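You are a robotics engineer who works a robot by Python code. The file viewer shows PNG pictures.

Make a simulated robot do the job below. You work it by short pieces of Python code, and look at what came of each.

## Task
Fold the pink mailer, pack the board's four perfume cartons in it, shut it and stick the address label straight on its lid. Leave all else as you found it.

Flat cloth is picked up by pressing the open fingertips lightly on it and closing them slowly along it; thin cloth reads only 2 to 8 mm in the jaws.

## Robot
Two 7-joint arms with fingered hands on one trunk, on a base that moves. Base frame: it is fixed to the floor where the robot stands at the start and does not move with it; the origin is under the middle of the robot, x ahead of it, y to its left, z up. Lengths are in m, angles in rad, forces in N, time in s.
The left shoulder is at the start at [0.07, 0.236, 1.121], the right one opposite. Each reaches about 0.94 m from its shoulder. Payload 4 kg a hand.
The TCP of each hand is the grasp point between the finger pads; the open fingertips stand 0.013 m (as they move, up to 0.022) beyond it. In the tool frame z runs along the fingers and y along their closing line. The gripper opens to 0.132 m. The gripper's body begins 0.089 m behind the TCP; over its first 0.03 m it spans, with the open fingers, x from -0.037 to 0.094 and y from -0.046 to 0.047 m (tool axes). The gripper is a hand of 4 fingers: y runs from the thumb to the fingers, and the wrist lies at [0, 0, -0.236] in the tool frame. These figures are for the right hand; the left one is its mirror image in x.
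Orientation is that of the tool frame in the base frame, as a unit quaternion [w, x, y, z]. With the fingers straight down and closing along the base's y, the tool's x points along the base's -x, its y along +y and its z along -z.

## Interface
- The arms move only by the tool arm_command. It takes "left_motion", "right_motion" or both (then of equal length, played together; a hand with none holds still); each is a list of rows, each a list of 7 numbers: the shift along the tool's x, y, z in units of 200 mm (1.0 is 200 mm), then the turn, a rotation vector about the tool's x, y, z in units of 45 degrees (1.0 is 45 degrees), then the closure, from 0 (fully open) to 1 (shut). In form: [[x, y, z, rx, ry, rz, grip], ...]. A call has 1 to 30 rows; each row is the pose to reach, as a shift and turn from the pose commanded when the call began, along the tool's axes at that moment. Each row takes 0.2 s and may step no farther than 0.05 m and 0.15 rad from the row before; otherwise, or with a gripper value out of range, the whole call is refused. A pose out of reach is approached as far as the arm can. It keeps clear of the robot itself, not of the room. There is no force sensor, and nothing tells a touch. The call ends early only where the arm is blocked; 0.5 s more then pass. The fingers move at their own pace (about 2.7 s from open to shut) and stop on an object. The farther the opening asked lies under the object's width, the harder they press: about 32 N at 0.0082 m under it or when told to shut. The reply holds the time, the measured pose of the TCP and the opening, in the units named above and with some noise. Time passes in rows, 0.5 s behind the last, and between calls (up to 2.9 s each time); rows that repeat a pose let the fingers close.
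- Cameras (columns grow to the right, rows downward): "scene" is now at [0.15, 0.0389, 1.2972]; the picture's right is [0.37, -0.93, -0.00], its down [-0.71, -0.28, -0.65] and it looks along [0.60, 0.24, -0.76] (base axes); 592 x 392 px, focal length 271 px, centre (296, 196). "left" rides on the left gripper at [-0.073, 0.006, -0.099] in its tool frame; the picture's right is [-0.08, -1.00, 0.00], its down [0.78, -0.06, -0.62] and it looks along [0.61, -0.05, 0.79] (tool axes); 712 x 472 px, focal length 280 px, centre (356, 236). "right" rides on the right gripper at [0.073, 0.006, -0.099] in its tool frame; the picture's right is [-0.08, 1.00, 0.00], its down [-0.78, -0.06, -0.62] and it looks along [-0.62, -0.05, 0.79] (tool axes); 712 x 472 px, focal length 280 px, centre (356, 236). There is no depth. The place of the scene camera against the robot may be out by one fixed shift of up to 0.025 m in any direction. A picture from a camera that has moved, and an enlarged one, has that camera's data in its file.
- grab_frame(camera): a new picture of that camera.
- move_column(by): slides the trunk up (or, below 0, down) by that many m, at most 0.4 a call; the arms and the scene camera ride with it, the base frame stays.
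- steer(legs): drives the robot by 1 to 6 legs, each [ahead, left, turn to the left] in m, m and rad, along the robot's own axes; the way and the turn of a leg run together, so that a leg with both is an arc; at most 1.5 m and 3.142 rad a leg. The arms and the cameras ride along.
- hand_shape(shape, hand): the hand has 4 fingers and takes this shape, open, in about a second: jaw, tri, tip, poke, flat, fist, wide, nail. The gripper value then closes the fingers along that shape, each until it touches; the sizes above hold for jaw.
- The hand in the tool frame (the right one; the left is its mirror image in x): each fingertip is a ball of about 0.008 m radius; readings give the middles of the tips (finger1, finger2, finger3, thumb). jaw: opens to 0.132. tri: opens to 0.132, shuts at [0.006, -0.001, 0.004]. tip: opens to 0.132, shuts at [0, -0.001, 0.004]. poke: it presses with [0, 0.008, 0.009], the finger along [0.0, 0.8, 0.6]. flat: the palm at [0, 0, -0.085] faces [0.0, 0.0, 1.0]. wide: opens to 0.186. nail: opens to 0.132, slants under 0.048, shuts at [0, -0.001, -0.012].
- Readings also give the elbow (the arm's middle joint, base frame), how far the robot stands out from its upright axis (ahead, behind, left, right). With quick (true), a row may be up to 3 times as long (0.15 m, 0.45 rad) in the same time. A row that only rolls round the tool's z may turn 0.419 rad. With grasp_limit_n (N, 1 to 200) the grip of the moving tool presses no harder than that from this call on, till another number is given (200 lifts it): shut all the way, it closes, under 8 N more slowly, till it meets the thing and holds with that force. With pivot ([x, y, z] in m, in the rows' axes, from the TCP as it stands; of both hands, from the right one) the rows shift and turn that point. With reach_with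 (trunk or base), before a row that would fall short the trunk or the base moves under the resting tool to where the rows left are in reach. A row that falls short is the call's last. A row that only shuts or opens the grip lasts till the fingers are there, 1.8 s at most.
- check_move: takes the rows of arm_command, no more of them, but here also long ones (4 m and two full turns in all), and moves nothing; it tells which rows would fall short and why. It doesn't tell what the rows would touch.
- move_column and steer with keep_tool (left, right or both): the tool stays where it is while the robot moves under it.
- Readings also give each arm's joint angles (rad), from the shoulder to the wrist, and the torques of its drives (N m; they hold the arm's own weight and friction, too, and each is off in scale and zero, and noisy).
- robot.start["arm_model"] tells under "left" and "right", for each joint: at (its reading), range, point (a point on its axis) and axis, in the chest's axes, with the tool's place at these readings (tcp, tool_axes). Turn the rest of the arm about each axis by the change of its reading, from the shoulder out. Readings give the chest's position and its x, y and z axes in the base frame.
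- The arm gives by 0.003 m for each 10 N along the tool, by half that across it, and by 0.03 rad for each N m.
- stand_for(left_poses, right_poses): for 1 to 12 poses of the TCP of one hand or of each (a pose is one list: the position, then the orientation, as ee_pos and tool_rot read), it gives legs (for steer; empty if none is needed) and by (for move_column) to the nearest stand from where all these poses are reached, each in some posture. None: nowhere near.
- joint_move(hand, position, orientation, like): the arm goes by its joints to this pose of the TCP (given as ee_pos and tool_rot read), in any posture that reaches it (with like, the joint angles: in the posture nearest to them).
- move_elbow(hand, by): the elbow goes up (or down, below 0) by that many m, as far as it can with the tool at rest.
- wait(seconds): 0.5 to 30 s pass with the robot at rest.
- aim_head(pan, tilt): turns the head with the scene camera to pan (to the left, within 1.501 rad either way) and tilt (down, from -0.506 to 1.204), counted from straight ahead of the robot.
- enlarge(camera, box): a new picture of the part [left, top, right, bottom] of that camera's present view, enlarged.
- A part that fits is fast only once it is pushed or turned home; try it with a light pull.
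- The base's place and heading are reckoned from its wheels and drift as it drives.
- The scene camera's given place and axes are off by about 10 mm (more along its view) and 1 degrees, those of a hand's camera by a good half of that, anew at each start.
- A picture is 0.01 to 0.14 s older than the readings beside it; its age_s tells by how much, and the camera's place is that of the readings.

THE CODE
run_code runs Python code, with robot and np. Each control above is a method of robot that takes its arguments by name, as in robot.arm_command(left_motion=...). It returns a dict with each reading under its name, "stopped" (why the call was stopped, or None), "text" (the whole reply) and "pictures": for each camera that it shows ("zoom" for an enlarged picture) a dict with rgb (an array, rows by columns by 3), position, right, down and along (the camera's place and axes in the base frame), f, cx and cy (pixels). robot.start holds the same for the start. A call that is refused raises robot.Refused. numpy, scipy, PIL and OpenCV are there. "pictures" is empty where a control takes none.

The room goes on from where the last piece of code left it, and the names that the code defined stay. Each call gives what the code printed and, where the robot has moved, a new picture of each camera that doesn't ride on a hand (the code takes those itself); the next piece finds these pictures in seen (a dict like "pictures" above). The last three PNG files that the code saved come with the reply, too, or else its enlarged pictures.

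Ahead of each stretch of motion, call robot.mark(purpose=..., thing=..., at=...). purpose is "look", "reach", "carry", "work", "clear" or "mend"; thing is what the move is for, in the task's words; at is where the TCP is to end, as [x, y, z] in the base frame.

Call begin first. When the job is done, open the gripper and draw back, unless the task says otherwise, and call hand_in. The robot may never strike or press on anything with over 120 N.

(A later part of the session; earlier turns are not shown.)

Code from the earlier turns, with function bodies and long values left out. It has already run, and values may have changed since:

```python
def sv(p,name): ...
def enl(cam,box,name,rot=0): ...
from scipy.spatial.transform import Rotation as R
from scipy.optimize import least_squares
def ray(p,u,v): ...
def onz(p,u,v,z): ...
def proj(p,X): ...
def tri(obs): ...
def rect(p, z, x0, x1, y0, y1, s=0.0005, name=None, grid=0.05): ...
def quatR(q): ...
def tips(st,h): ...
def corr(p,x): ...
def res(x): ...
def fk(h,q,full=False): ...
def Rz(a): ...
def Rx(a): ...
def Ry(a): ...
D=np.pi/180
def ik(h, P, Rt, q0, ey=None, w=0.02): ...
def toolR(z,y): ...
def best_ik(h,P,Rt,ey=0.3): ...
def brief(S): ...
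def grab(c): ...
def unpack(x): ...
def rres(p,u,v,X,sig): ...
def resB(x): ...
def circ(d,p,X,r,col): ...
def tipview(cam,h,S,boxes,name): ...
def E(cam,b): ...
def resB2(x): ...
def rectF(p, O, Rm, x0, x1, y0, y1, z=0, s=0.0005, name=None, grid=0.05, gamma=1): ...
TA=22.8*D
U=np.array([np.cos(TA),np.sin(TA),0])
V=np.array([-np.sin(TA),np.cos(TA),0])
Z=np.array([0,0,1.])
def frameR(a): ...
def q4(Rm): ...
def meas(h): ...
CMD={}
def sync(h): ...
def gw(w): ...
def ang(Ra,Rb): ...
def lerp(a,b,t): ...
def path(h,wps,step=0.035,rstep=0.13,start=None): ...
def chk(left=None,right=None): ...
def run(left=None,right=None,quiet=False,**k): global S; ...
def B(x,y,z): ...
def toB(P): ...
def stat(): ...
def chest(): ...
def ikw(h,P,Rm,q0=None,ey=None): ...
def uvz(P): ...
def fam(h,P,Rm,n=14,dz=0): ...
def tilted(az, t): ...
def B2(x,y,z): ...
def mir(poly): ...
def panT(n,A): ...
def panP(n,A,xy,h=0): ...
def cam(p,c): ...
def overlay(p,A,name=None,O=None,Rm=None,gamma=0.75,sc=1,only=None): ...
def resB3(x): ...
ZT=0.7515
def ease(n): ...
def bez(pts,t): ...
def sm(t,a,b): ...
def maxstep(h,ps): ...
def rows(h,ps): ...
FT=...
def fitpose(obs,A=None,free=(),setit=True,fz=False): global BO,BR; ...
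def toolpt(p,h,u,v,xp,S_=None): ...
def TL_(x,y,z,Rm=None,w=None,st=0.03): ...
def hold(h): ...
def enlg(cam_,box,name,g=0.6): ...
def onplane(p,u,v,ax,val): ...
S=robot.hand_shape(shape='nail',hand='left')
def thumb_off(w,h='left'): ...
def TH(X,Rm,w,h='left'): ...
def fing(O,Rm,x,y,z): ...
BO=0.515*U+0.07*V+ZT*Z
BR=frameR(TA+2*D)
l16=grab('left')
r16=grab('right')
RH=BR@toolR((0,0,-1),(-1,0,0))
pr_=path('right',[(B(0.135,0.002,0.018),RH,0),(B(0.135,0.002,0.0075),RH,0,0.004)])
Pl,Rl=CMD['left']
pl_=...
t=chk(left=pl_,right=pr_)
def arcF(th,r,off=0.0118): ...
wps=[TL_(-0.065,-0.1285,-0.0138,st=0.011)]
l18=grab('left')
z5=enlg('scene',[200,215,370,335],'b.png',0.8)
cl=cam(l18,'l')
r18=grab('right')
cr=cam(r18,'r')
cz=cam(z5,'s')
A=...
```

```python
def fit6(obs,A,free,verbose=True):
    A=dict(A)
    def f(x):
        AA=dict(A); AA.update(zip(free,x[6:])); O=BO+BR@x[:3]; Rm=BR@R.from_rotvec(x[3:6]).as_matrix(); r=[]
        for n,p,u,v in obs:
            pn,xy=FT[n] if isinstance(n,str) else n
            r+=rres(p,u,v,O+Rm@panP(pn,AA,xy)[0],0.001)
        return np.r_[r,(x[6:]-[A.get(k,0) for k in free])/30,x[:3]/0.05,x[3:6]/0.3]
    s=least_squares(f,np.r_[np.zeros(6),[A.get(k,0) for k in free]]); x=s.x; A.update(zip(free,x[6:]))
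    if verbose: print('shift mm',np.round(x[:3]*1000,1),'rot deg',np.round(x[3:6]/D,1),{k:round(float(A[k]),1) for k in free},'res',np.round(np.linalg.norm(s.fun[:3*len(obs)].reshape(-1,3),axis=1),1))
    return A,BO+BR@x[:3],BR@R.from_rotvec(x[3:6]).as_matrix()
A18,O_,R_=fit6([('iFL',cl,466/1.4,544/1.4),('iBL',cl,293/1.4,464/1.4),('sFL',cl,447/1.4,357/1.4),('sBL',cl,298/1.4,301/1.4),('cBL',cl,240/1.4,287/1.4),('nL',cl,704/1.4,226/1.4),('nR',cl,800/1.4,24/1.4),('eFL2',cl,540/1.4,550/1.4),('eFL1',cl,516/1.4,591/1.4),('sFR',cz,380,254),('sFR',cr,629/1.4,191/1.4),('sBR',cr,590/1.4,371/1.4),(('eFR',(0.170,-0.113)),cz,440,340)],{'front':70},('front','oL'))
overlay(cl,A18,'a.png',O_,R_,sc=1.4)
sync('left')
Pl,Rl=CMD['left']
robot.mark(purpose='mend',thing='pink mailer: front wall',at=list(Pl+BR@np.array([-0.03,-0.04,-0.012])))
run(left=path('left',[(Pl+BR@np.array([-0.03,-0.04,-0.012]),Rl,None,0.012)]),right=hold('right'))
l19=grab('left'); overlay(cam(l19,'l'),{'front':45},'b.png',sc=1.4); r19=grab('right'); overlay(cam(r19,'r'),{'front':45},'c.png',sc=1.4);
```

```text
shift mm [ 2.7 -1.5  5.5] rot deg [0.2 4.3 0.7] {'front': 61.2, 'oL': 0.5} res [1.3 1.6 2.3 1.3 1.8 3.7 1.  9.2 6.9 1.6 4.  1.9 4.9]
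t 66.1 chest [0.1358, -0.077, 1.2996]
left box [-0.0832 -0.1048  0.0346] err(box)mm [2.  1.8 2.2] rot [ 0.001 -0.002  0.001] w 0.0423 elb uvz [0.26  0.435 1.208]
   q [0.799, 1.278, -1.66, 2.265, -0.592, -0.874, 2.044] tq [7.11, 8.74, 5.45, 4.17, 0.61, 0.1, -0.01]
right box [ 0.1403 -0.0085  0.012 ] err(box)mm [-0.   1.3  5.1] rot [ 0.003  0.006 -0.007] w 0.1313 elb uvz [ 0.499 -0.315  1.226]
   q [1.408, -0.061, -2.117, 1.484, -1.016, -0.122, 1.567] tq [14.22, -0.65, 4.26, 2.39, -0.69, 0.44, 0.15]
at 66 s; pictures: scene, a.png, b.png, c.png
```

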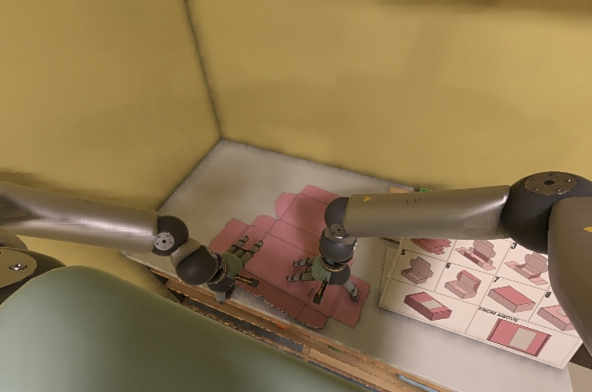

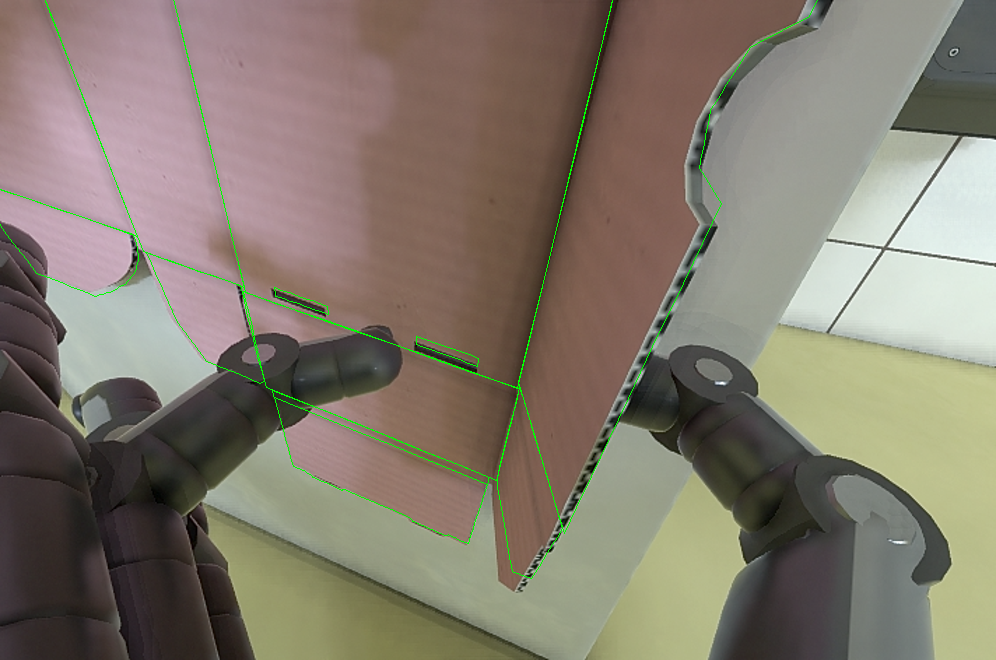

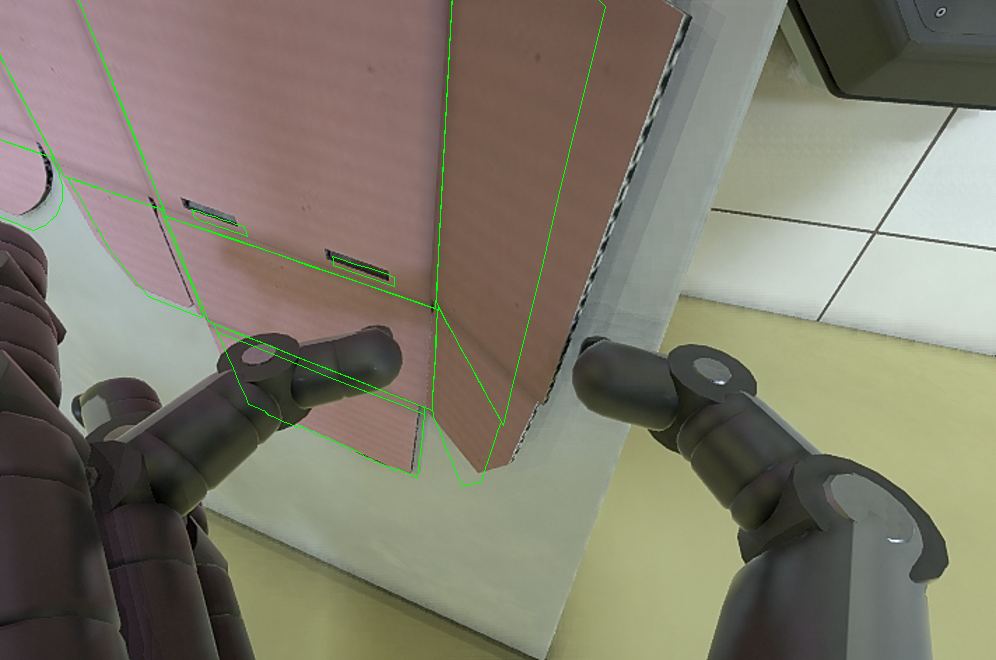

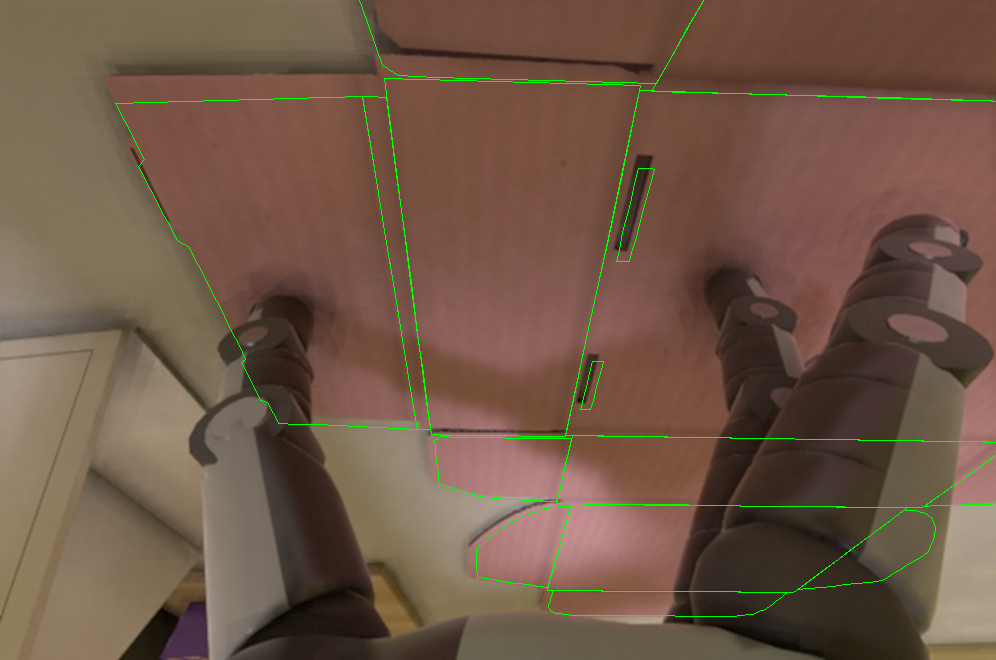

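```python
cl=cam(l19,'l');cr=cam(r19,'r'); zs_=E('scene',[200,215,370,335]); cz=cam(zs_,'s')
A=fitpose([('iFL',cl,412/1.4,472/1.4),('sFL',cl,358/1.4,265/1.4),('sBL',cl,209/1.4,211/1.4),('cBL',cl,152/1.4,199/1.4),('nL',cl,681/1.4,14/1.4),('wFL',cl,537/1.4,401/1.4),('eFL2',cl,507/1.4,463/1.4),('eFL1',cl,479/1.4,473/1.4),('sFR',cr,634/1.4,205/1.4),('sBR',cr,588/1.4,379/1.4),('iFR',cr,107/1.4,75/1.4)],A={'front':30},free=('front',))
overlay(cl,A,'a.png',sc=1.4); overlay(cz,A,'b.png',sc=1.4); sync('left')
```

```text
pose uvz [0.536 0.064 0.752] yaw rel table -8.1 shift(box) [ 2.8 -0.7 -0.5] {'front': 30.4} res mm [1.3 0.7 2.  2.3 1.6 0.7 0.5 1.1 1.4 1.9 1.4]
at 66 s; pictures: a.png, b.png
```

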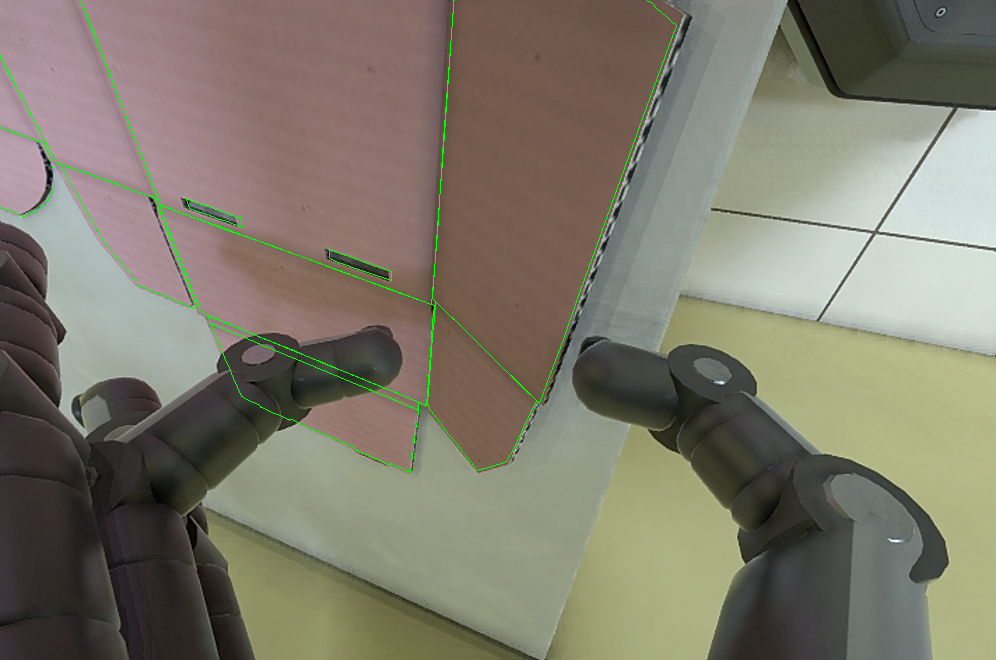

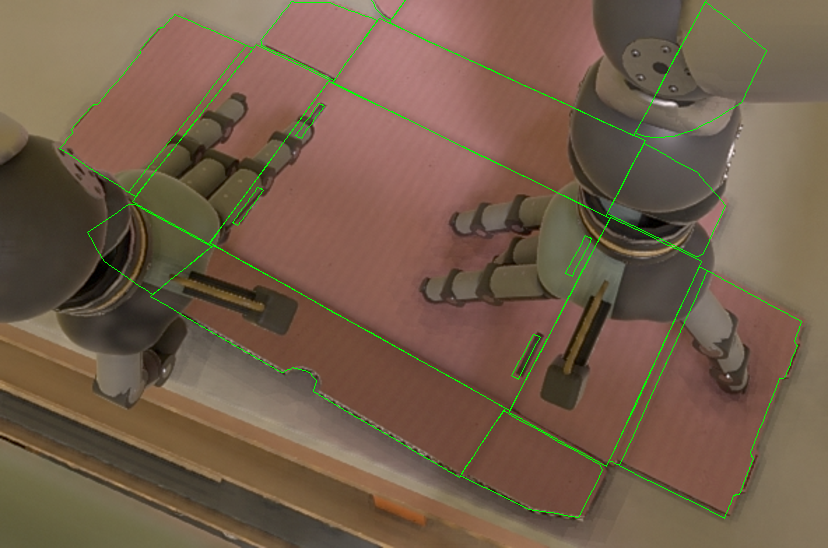

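```python
RH=BR@toolR((0,0,-1),(-1,0,0)); Pr,Rr=CMD['right']
pr_=path('right',[(Pr+[0,0,0.014],Rr,0,0.008),(B(0.075,0.02,0.022),RH,0,0.025),(B(0.075,0.02,0.005),RH,0,0.006)])
pl_=path('left',[TL_(-0.08,-0.143,0.022,BR@tilted(90,20),st=0.01),TL_(-0.08,-0.139,0.0125,BR@tilted(90,20),st=0.006)])
pl_=pl_+[pl_[-1]]*(len(pr_)-len(pl_))
wps=[TL_(-0.08,*arcF(th,r),BR@tilted(90,20),st=0.03) for th,r in ((27,0.058),(36,0.055),(47,0.053),(58,0.052),(69,0.051),(80,0.05),(91,0.05),(102,0.05),(112,0.05),(122,0.05))]
pl_+=path('left',wps,start=pl_[-1])
robot.mark(purpose='work',thing='pink mailer: front wall',at=list(wps[-1][0]))
t=chk(left=pl_,right=pr_)
if t.startswith('every'):
    run(left=pl_,right=pr_); print(S['left_fingertips'][3],toB(tips(S,'left'))[[1,3]])
    l20=grab('left'); overlay(cam(l20,'l'),{'front':122},'a.png',sc=1.4); z20=E('scene',[200,215,370,335]); overlay(cam(z20,'s'),{'front':122},'b.png',sc=1.4)
```

```text
every row is in reach
left fingertips at the last pose, as now bent (base frame): [[0.525, 0.341, 0.845], [0.454, 0.346, 0.819], [0.513, 0.385, 0.843], [0.398, 0.331, 0.799]]
right fingertips at the last pose, as now bent (base frame): [[0.46, 0.293, 0.769], [0.49, 0.269, 0.751], [0.505, 0.304, 0.769], [0.528, 0.125, 0.754]]
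t 70.2 chest [0.1347, -0.0749, 1.3004]
left box [-0.082  -0.0212  0.0467] err(box)mm [-2.  -3.4 -0.1] rot [-0.002  0.001  0.002] w 0.0425 elb uvz [0.306 0.411 1.196]
   q [0.939, 1.138, -1.574, 2.1, -0.827, -0.716, 2.094] tq [13.63, 4.98, 9.97, 3.52, 1.84, -0.27, 0.05]
right box [0.0748 0.0232 0.0117] err(box)mm [-0.2  3.2  6.7] rot [ 0.008 -0.001 -0.007] w 0.1313 elb uvz [ 0.482 -0.258  1.212]
   q [1.339, -0.227, -2.051, 1.145, -1.093, -0.047, 1.56] tq [12.14, -2.93, 4.0, 2.55, 0.0, 0.7, 0.02]
[0.0002, -0.031, -0.0139] [[-0.0812  0.0037  0.0673]
 [-0.0821 -0.0551  0.0492]]
at 70 s; pictures: scene, a.png, b.png
```

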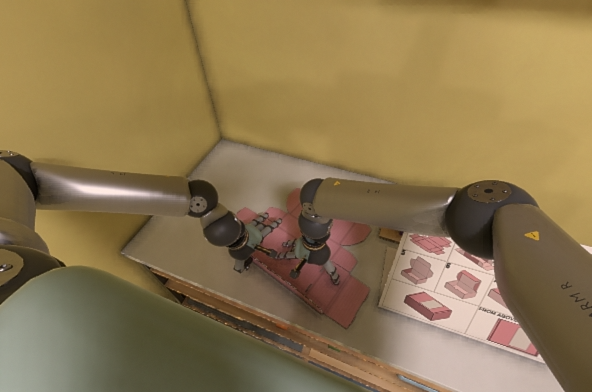

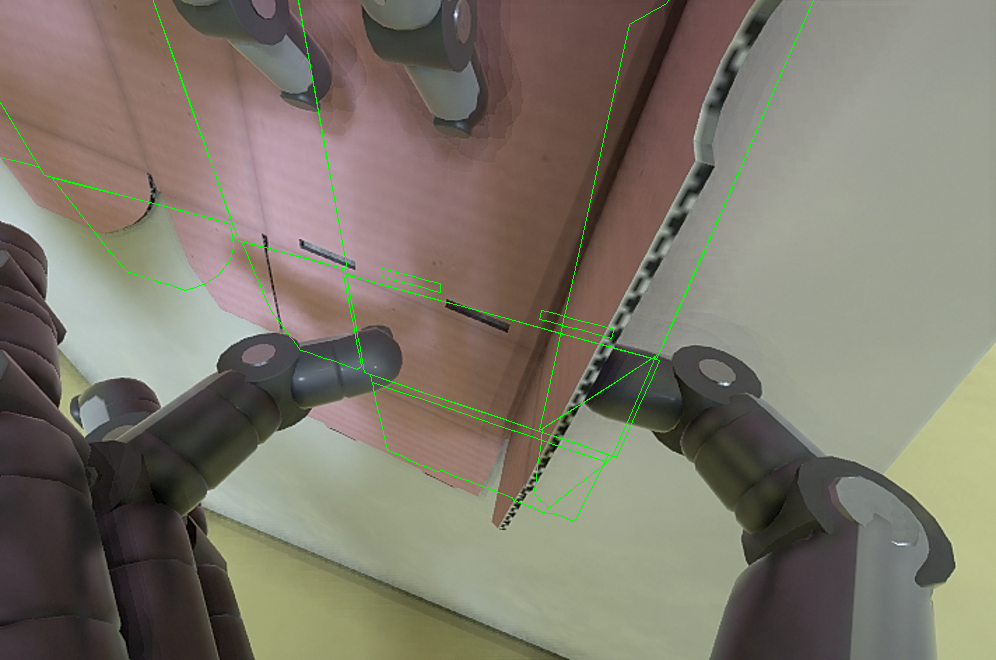

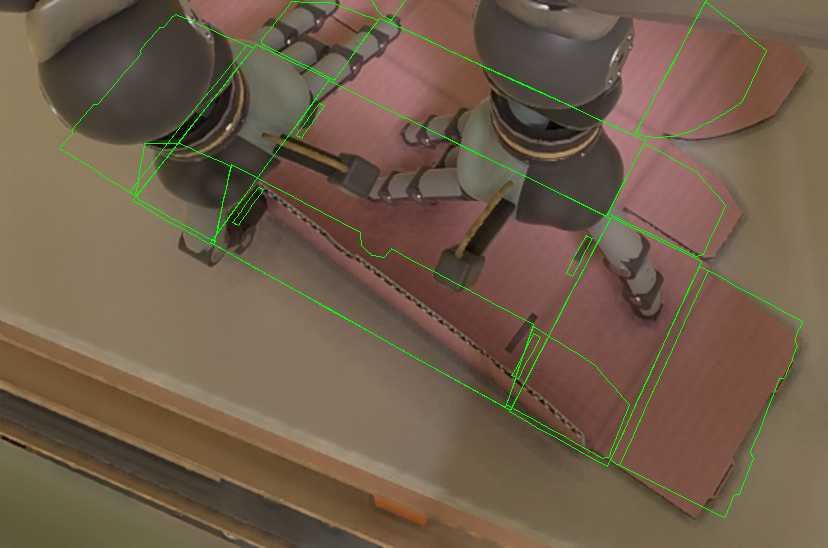

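```python
cl=cam(l20,'l'); cz=cam(z20,'s'); r20=grab('right'); cr=cam(r20,'r')
A=fitpose([('iFL',cl,478/1.4,494/1.4),('sFL',cl,477/1.4,316/1.4),('sBL',cl,327/1.4,254/1.4),('cBL',cl,265/1.4,237/1.4),('nL',cl,696/1.4,163/1.4),('sFR',cz,521/1.4,333/1.4),('cBR',cz,625/1.4,210/1.4),('fR',cz,809/1.4,66/1.4),('iFR',cz,697/1.4,518/1.4)],A={'front':80},free=('front',))
overlay(cl,A,'a.png',sc=1.4); overlay(cr,A,'b.png',sc=1.4)
print(toB(tips(S,'left')),toB(tips(S,'right')))
print('flap tip',uvz(B(0.152,0.24,0)),'tuck',uvz(B(0.09,0.31,0)))
```

```text
pose uvz [0.562 0.063 0.752] yaw rel table -16.4 shift(box) [-3.  26.1  0. ] {'front': 80.6} res mm [1.1 1.5 1.4 1.6 0.7 0.7 1.3 0.7 1.6]
[[-0.0621  0.0358  0.0925]
 [-0.0741 -0.0335  0.0672]
 [-0.1075  0.0291  0.0911]
 [-0.0665 -0.0918  0.0492]] [[-0.0207 -0.028   0.0231]
 [ 0.0021 -0.0014  0.0074]
 [-0.0282  0.0169  0.0237]
 [ 0.1518  0.0189  0.009 ]]
flap tip [ 0.749 -0.151  0.752] tuck [ 0.834 -0.111  0.752]
at 70 s; pictures: a.png, b.png
```

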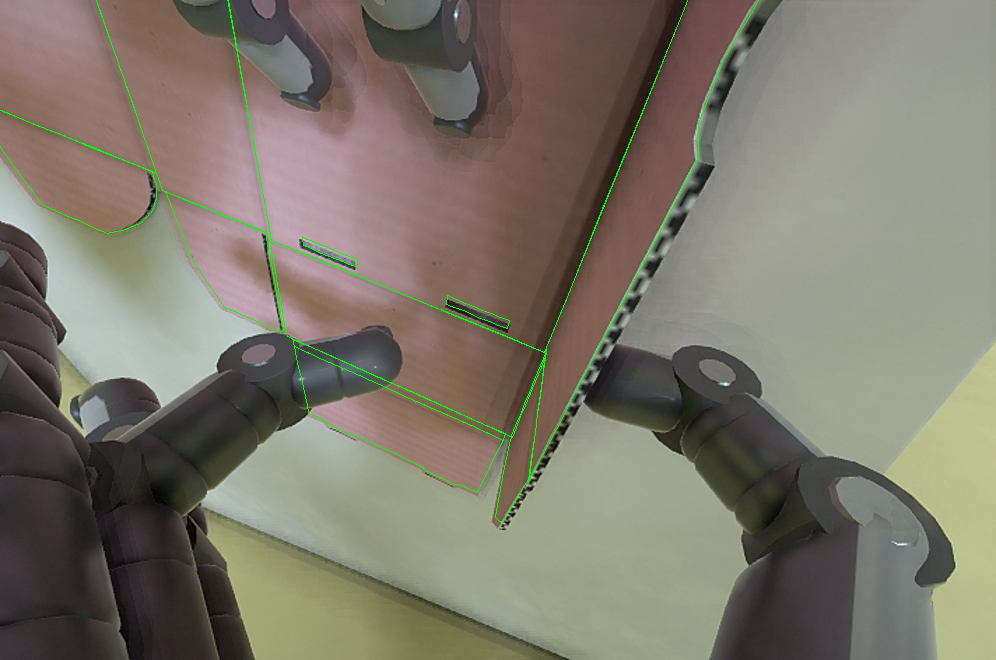

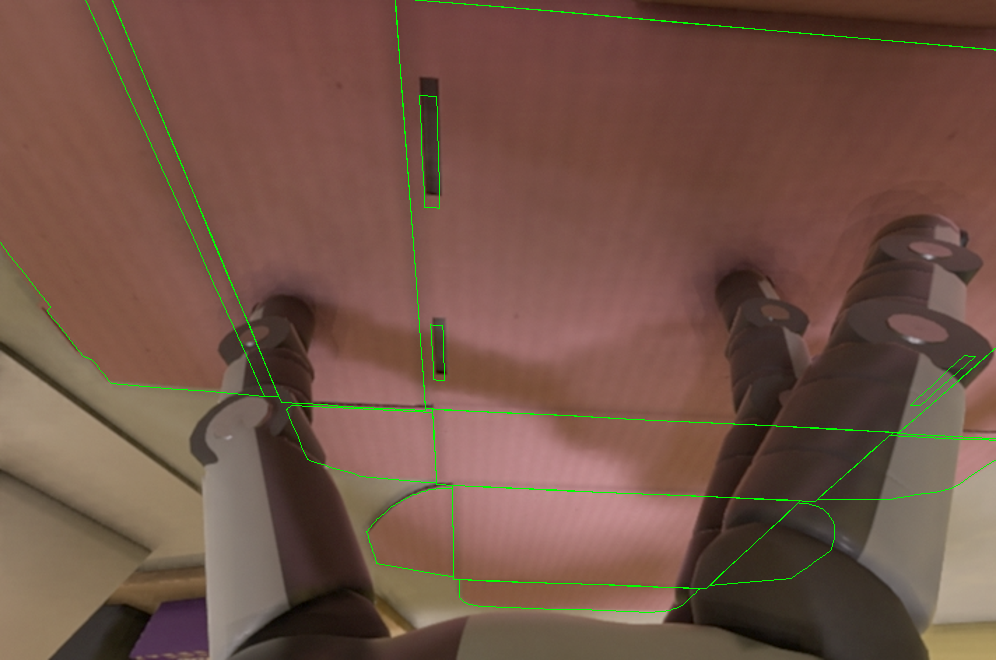

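```python
BO2=0.50*U+0.07*V+ZT*Z; BR2=frameR(TA)
def TT(X,Rm,w,st=0.035,h='left'): return (TH(np.array(X),Rm,w,h),Rm,gw(w),st)
CMD['left']=(CMD['left'][0]+BR@np.array([0,0,0]),CMD['left'][1])
Pl,Rl=CMD['left']
pl_=path('left',[(Pl+BR@np.array([0,-0.028,-0.008]),Rl,None,0.012),(Pl+BR@np.array([-0.015,-0.04,0.025]),Rl,None,0.02),TT(B2(-0.19,0.03,0.11),BR2@tilted(35,22),0.044,0.045),TT(B2(-0.215,0.195,0.09),BR2@tilted(5,33),0.044,0.04)])
Pr,Rr=CMD['right']
PC=np.array([0,-0.001,-0.012])   # pinch centre, nail shape
def PN(X,Rm,w,st=0.035): return (np.array(X)-Rm@PC,Rm,gw(w),st)
wallpt=panP('front',{'front':52},(-0.07,-0.069-0.046),-0.0015)[0]; print(wallpt)
for az,tl in ((90,33),(100,33),(110,33)):
    Rp=BR@tilted(az,tl)
    pr_=hold('right')*4+path('right',[(Pr+[0,0,0.03],Rr,0,0.02),PN(B(0.0,-0.06,0.10),BR@tilted(130,15),0.08),PN(B(*wallpt)-0.035*Rp[:,2],Rp,0.044),PN(B(*wallpt),Rp,0.044,0.015)])
    print(az,len(pr_),len(pl_)); t=chk(left=pl_,right=pr_)
```

```text
[-0.07   -0.0985  0.0353]
90 24 17
right hand would fall short: row 17, 18, 19, 20, 21, 22, 23, 24 (row 17: the arm would meet the robot's body; short by 0.012 m and 0.105 rad; no clear posture reaches the last pose from here; it does with the base 0.141 m ahead and 0.141 to the left; it does with the tool turned by [0.436, 0.052, 0.279] rad about the base axes; with reach_with the robot looks for a place from which the rows are in reach)
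left fingertips at the last pose, as now bent (base frame): [[0.561, 0.422, 0.915], [0.553, 0.486, 0.875], [0.601, 0.444, 0.914], [0.529, 0.532, 0.844]]
right fingertips at the last pose, as n
100 23 17
right hand would fall short: row 17, 18, 19, 20, 21, 22, 23 (row 17: the arm would meet the robot's body; short by 0.016 m and 0.105 rad; no clear posture reaches the last pose from here; it does with the base 0.0 m ahead and 0.1 to the left; it does with the tool turned by [0.419, 0.122, 0.279] rad about the base axes; with reach_with the robot looks for a place from which the rows are in reach)
left fingertips at the last pose, as now bent (base frame): [[0.561, 0.422, 0.915], [0.553, 0.486, 0.875], [0.601, 0.444, 0.914], [0.529, 0.532, 0.844]]
right fingertips at the last pose, as now bent 
110 22 17
right hand would fall short: row 17, 18, 19, 20, 21, 22 (row 17: the arm would meet the robot's body; short by 0.019 m and 0.105 rad; no clear posture reaches the last pose from here; it does with the base 0.0 m ahead and 0.1 to the left; it does with the tool turned by [0.192, 0.105, 0.14] rad about the base axes; with reach_with the robot looks for a place from which the rows are in reach)
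left fingertips at the last pose, as now bent (base frame): [[0.561, 0.422, 0.915], [0.553, 0.486, 0.875], [0.601, 0.444, 0.914], [0.529, 0.532, 0.844]]
right fingertips at the last pose, as now bent (base
at 70 s; pictures: scene
```

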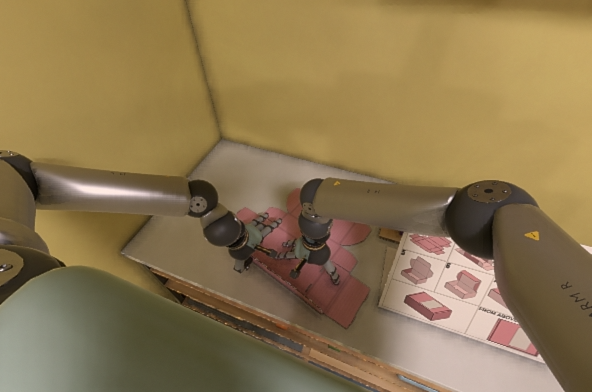

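```python
BO2=0.51*U+0.07*V+ZT*Z; BR2=frameR(TA+1*D)
Rq=tilted(90,12); pq=np.array([-0.067,-0.0778,0.040])
pl_=path('left',[PN(B(*pq),BR@Rq,0.0,0.005)])
pl_+= [pl_[-1]]*2
Pr,Rr=CMD['right']
pr_=hold('right')*(len(pl_)-1)+[(Pr+[0,0,0.008],Rr,0)]
a0=np.arctan2(BR[1,1],BR[0,1]); a1=TA+1*D
for t in ease(11):
    Rm=frameR(a0+(a1-a0)*t); O=BO+(BO2-BO)*t
    pl_.append(PN(O+Rm@pq,Rm@Rq,0)[:3])
    pr_.append((O+Rm@np.array([0.075+0.035*t,0.009,0.024]),Rm@Rz(7.7*D*(1-t))@toolR((0,0,-1),(-1,0,0)),0))
print(maxstep('left',pl_),maxstep('right',pr_)); t=chk(left=pl_,right=pr_)
if t.startswith('every'):
    robot.mark(purpose='mend',thing='pink mailer',at=list(pl_[-1][0]))
    run(left=pl_,right=pr_,quiet=True); BO=BO2.copy(); BR=BR2.copy(); stat(); print(S['left_fingertips'])
    l21=grab('left'); overlay(cam(l21,'l'),{'front':78},'a.png',sc=1.4); r21=grab('right'); overlay(cam(r21,'r'),{'front':78},'b.png',sc=1.4)
```

```text
(np.float64(0.01037460053815119), np.float64(0.04128049886964096)) (np.float64(0.011621243278229148), np.float64(0.023005026454130047))
every row is in reach
left fingertips at the last pose, as now bent (base frame): [[0.445, 0.312, 0.813], [0.372, 0.305, 0.797], [0.426, 0.354, 0.812], [0.317, 0.28, 0.786]]
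right fingertips at the last pose, as now bent (base frame): [[0.434, 0.25, 0.788], [0.466, 0.235, 0.772], [0.476, 0.269, 0.788], [0.527, 0.096, 0.773]]
t 74.3 chest [0.1371, -0.075, 1.2994]
left box [-0.0662 -0.0736  0.029 ] err(box)mm [0.8 0.7 0.5] rot [ 0.009 -0.001  0.002] w 0.0047 elb uvz [0.306 0.407 1.182]
   q [0.883, 1.11, -1.63, 2.224, -0.998, -0.822, 2.468] tq [8.37, 6.18, 5.0, 3.5, -0.15, 0.37, 0.11]
right box [0.1106 0.0112 0.026 ] err(box)mm [0.6 2.2 2. ] rot [-0.001 -0.006 -0.003] w 0.1309 elb uvz [ 0.495 -0.289  1.222]
   q [1.386, -0.133, -2.046, 1.37, -1.1, -0.098, 1.503] tq [19.3, -2.4, 7.45, 0.85, -0.14, 0.15, 0.14]
[[-0.0226, 0.0862, 0.0002], [-0.0005, 0.0062, -0.017], [0.0238, 0.0841, 0.0012], [-0.0003, -0.0123, -0.0126]]
at 74 s; pictures: scene, a.png, b.png
```

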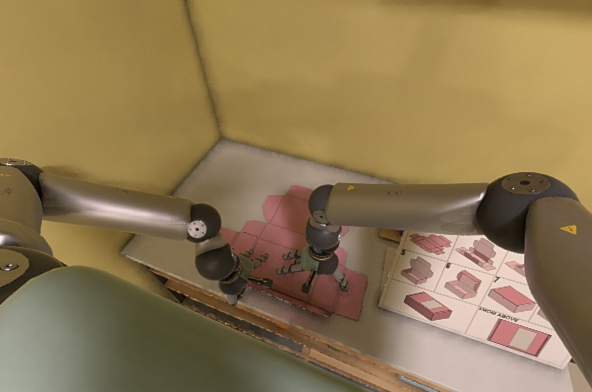

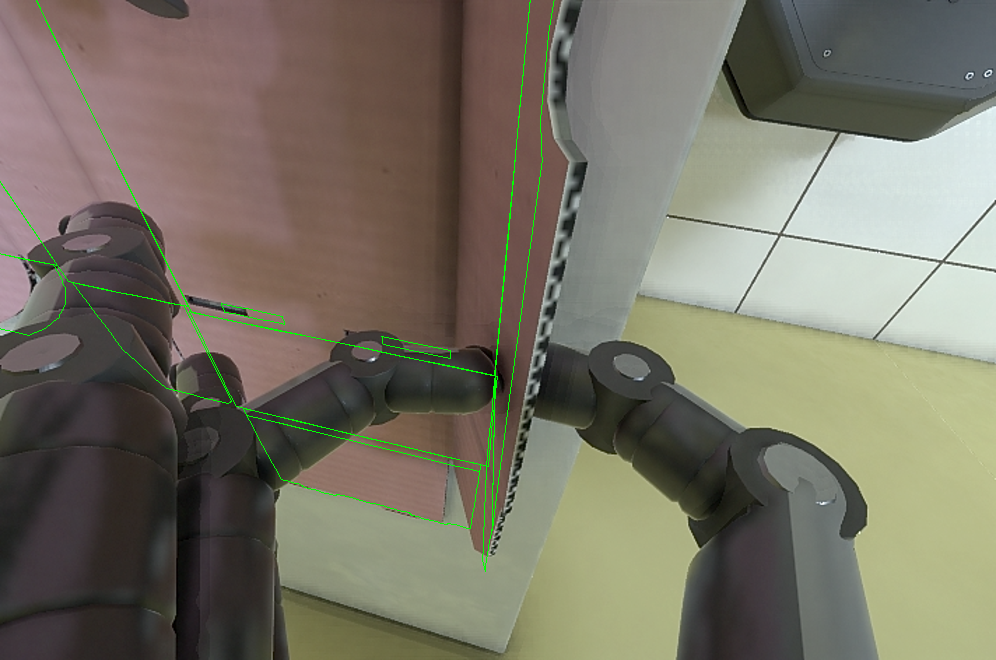

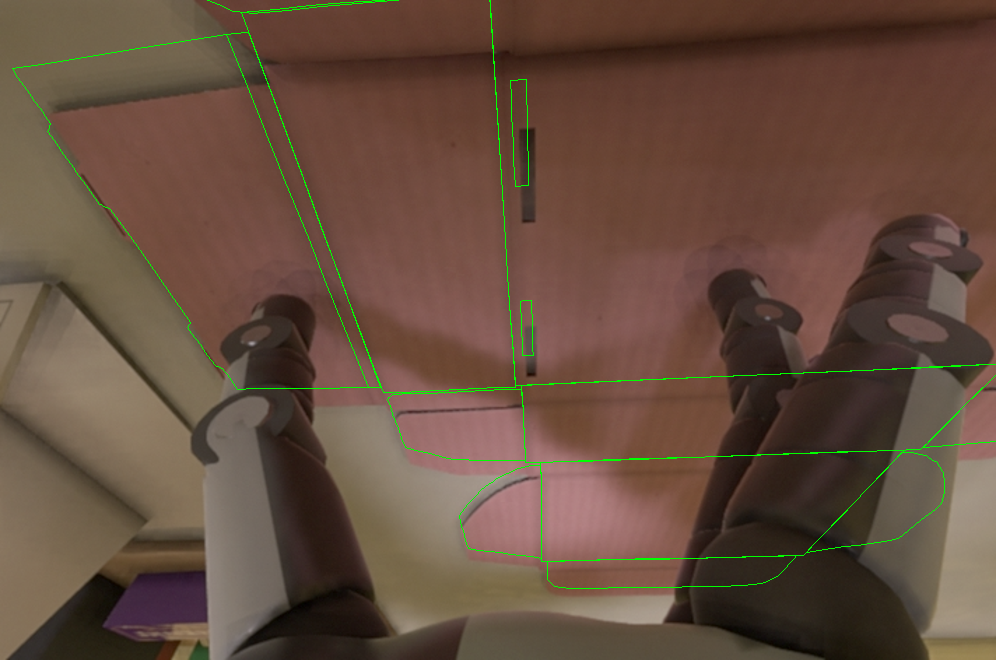

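```python
cl=cam(l21,'l');cr=cam(r21,'r')
A=fitpose([('iFL',cl,443/1.4,521/1.4),('sBL',cl,216/1.4,305/1.4),('nL',cl,569/1.4,161/1.4),('sFR',cr,528/1.4,178/1.4),('sBR',cr,531/1.4,352/1.4),('iFR',cr,53/1.4,113/1.4),('cBR',cr,520/1.4,407/1.4)],A={'front':65},free=('front',))
sync('right'); sync('left')
def holdpose(h,x,y,lean,press):
    # two-point hold; lean>0: wrist away from the robot
    Rm=Rx(-lean*D)@(toolR((0,0,-1),(-1,0,0)) if h=='right' else toolR((0,0,-1),(1,0,0)))
    return (B(x,y,0.008-press)-BR@Rm@np.array([0,0,0.0045]),BR@Rm,0)
pr_=path('right',[holdpose('right',0.085,0.006,12,-0.006)+(0.012,),holdpose('right',0.085,0.006,12,0.0095)+(0.005,)])
wL=0.044; R45=BR@tilted(90,42)
pl_=hold('left')*(len(pr_)-1)
th0=A['front']
st_=path('left',[TL_(-0.067,*arcF(th0-6,0.047),BR@tilted(90,20),st=0.01),TL_(-0.03,*arcF(50,0.047),BR@tilted(90,36),st=0.015),TL_(-0.014,*arcF(58,0.047),R45,st=0.02)]+[TL_(-0.014,*arcF(th,0.048),R45,st=0.03) for th in (69,80,91,102,111,118,124)])
pl_+=st_
print(len(pl_),len(pr_)); t=chk(left=pl_,right=pr_)
if t.startswith('every'):
    robot.mark(purpose='work',thing='pink mailer: front wall',at=list(pl_[-1][0]))
    run(left=pl_,right=pr_); print(S['left_fingertips'][3],toB(tips(S,'left'))[[1,3]],toB(tips(S,'right')))
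    l22=grab('left'); overlay(cam(l22,'l'),{'front':122},'a.png',sc=1.4); z22=E('scene',[200,215,370,335]); overlay(cam(z22,'s'),{'front':122},'b.png',sc=1.4);r22=grab('right'); overlay(cam(r22,'r'),{'front':122},'c.png',sc=1.4)
```

```text
pose uvz [0.524 0.071 0.751] yaw rel table 0.1 shift(box) [-0.8 14.3 -0. ] {'front': 60.5} res mm [1.1 1.9 1.  1.1 1.2 0.5 1. ]
21 7
every row is in reach
left fingertips at the last pose, as now bent (base frame): [[0.499, 0.279, 0.865], [0.425, 0.272, 0.824], [0.481, 0.321, 0.862], [0.414, 0.268, 0.81]]
right fingertips at the last pose, as now bent (base frame): [[0.435, 0.28, 0.77], [0.464, 0.261, 0.749], [0.477, 0.297, 0.761], [0.523, 0.124, 0.749]]
t 79.2 chest [0.133, -0.0779, 1.2989]
left box [-0.015  -0.0237  0.0565] err(box)mm [-1.  -4.1 -1.1] rot [-0.008  0.004  0.003] w 0.0427 elb uvz [0.278 0.386 1.118]
   q [0.604, 0.997, -1.862, 2.218, 0.911, -1.107, 0.888] tq [9.42, 7.71, 6.35, 5.64, 1.08, 1.01, 0.01]
right box [0.0838 0.0076 0.0123] err(box)mm [-1.2  0.7  9.4] rot [0.007 0.    0.   ] w 0.1302 elb uvz [ 0.474 -0.238  1.201]
   q [1.314, -0.29, -2.066, 0.934, -1.145, 0.234, 1.278] tq [10.21, -1.15, 1.16, 1.3, 0.47, -0.81, 0.17]
[0.0003, -0.0304, -0.0135] [[-0.0144 -0.0083  0.0851]
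 [-0.0153 -0.0554  0.0465]] [[-0.0184 -0.012   0.0283]
 [ 0.0078  0.0076  0.0085]
 [-0.0196  0.0326  0.0194]
 [ 0.1607  0.008   0.011 ]]
at 79 s; pictures: scene, a.png, b.png, c.png
```

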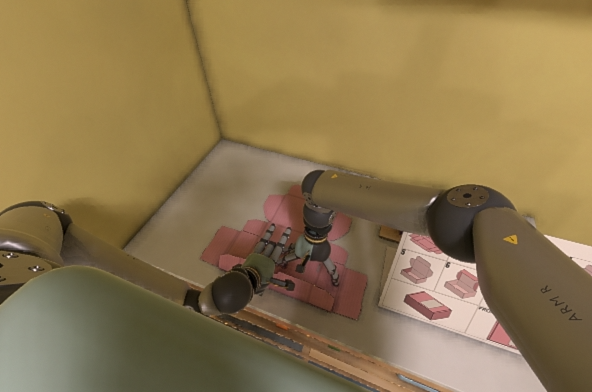

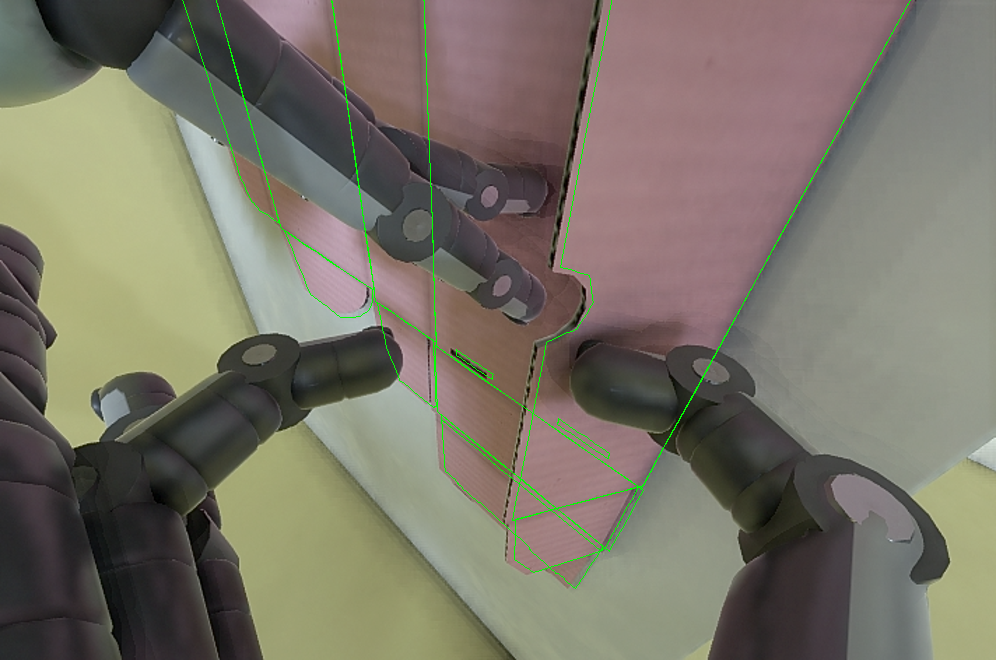

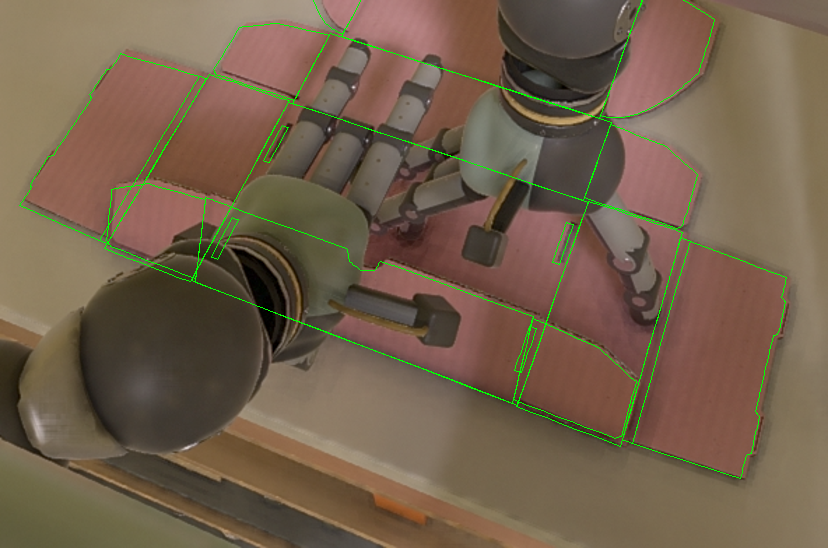

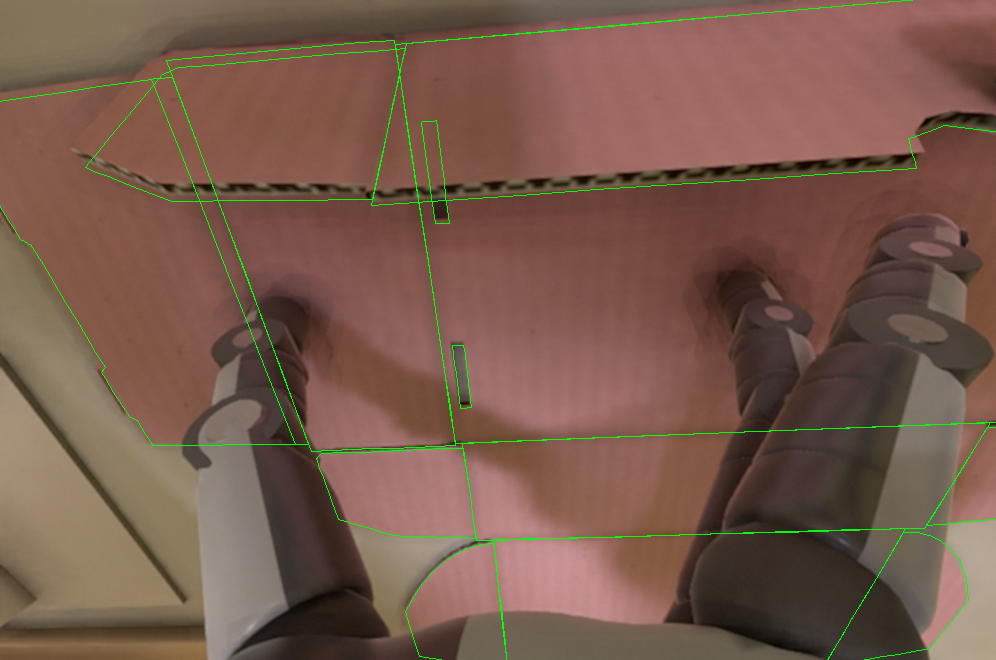

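```python
run(left=path('left',[TL_(-0.016,*arcF(108,0.049),R45,st=0.02),TL_(-0.022,*arcF(92,0.051),R45,st=0.02),TL_(-0.035,*arcF(74,0.056),BR@tilted(88,38),st=0.02)]),right=hold('right'))
l23=grab('left'); overlay(cam(l23,'l'),{'front':90},'a.png',sc=1.4); r23=grab('right'); overlay(cam(r23,'r'),{'front':90},'b.png',sc=1.4);
```

```text
t 80.7 chest [0.1332, -0.0776, 1.2989]
left box [-0.0354 -0.0637  0.0595] err(box)mm [-1.6 -1.1  0. ] rot [-0.006 -0.001  0.004] w 0.047 elb uvz [0.254 0.412 1.145]
   q [0.588, 1.115, -1.899, 2.313, 0.831, -1.068, 0.934] tq [6.74, 8.53, 3.93, 6.36, 0.79, 0.76, 0.0]
right box [0.0836 0.0077 0.0126] err(box)mm [-1.4  0.8  9.7] rot [0.008 0.004 0.002] w 0.1316 elb uvz [ 0.471 -0.235  1.202]
   q [1.314, -0.286, -2.065, 0.939, -1.143, 0.232, 1.279] tq [9.92, -0.95, -0.49, 1.62, 0.46, -0.94, 0.12]
at 81 s; pictures: scene, a.png, b.png
```

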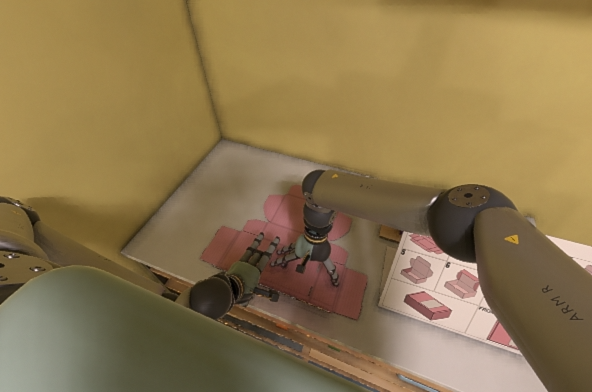

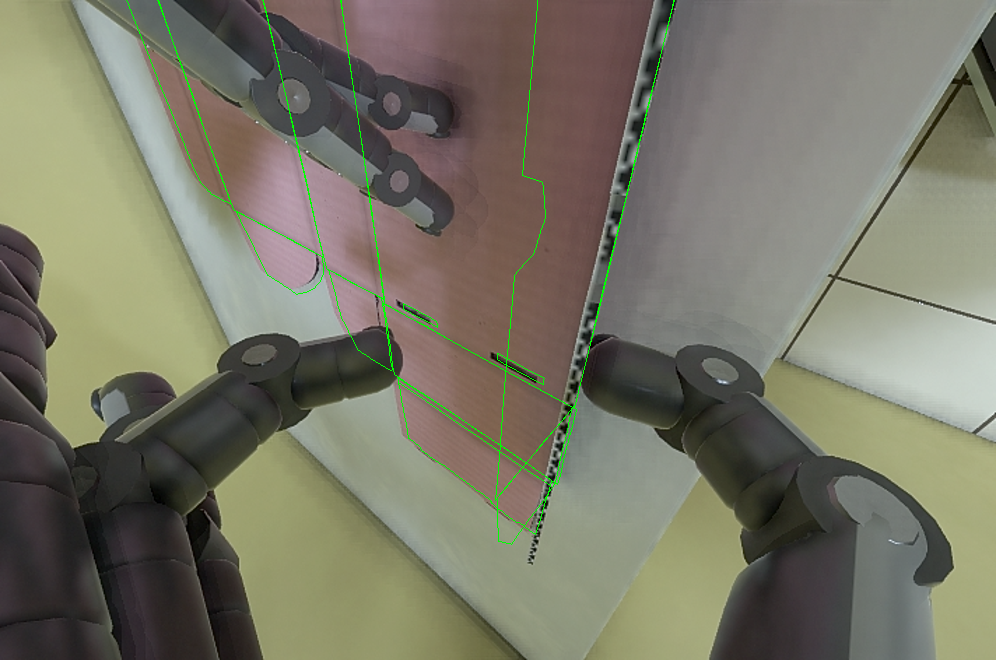

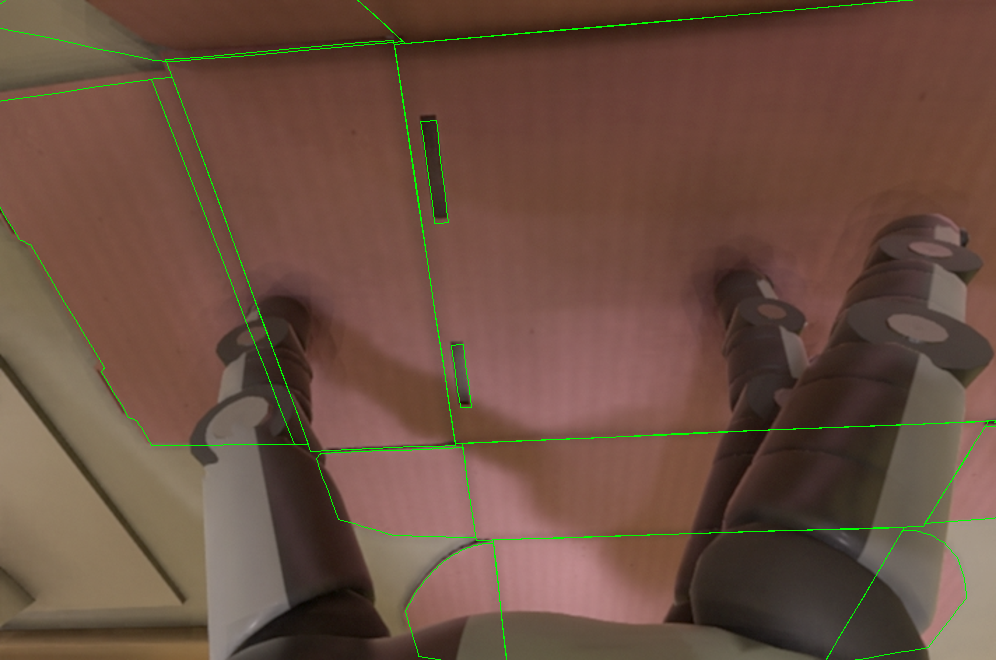

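```python
za=enlg('left',[380,215,480,300],'a.png',0.7); zb=enlg('scene',[200,235,300,315],'b.png',0.7)
cl=cam(l23,'l')
for uv in ((659/1.4,0),(604/1.4,250/1.4),(550/1.4,480/1.4)):
    o,d=ray(cl,*uv); o=toB(o); d=d@BR
    f=lambda s:np.hypot((o+d*s)[1]+0.069,(o+d*s)[2]+0.0015)-0.0635
    from scipy.optimize import brentq
    ss=np.linspace(0.02,0.3,100); i=np.argmax([f(s)<0 for s in ss]); s=brentq(f,ss[i-1],ss[i]); X=o+d*s
    print(X,np.degrees(np.arctan2(X[2]+0.0015,-(X[1]+0.069))))
print(toB(tips(S,'left')))
```

```text
[ 0.0373 -0.0871  0.0594] 73.45542236202924
[ 0.0003 -0.0873  0.0593] 73.2045826637182
[-0.0774 -0.0869  0.0594] 73.59241065818136
[[-0.0106  0.0089  0.1324]
 [-0.0343 -0.0465  0.087 ]
 [-0.0567  0.0096  0.126 ]
 [-0.0362 -0.0967  0.0477]]
at 81 s; pictures: a.png, b.png
```

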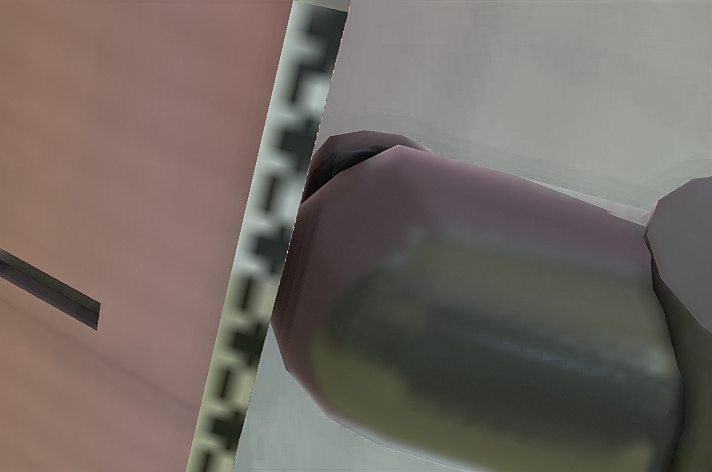

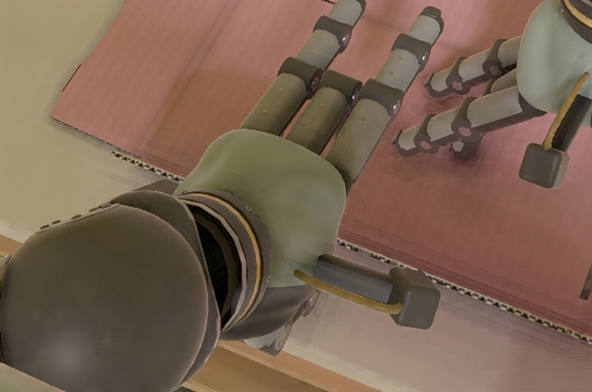

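```python
run(left=path('left',[TL_(-0.04,*arcF(48,0.06),BR@tilted(88,36),st=0.014)]),right=hold('right'))
l24=grab('left'); overlay(cam(l24,'l'),{'front':65},'a.png',sc=1.4);
```

```text
t 81.6 chest [0.133, -0.0775, 1.2989]
left box [-0.0389 -0.0855  0.0434] err(box)mm [-0.1 -1.  -1. ] rot [-0.007 -0.001  0.005] w 0.0426 elb uvz [0.249 0.409 1.142]
   q [0.55, 1.119, -1.916, 2.3, 0.843, -1.049, 0.934] tq [5.29, 8.78, 3.32, 6.51, 0.64, 0.56, 0.02]
right box [0.0834 0.0077 0.0126] err(box)mm [-1.6  0.8  9.7] rot [0.008 0.004 0.002] w 0.1321 elb uvz [ 0.471 -0.235  1.202]
   q [1.314, -0.286, -2.065, 0.939, -1.143, 0.234, 1.278] tq [9.47, -0.76, -0.38, 0.1, 0.2, -0.87, 0.03]
at 82 s; pictures: scene, a.png
```

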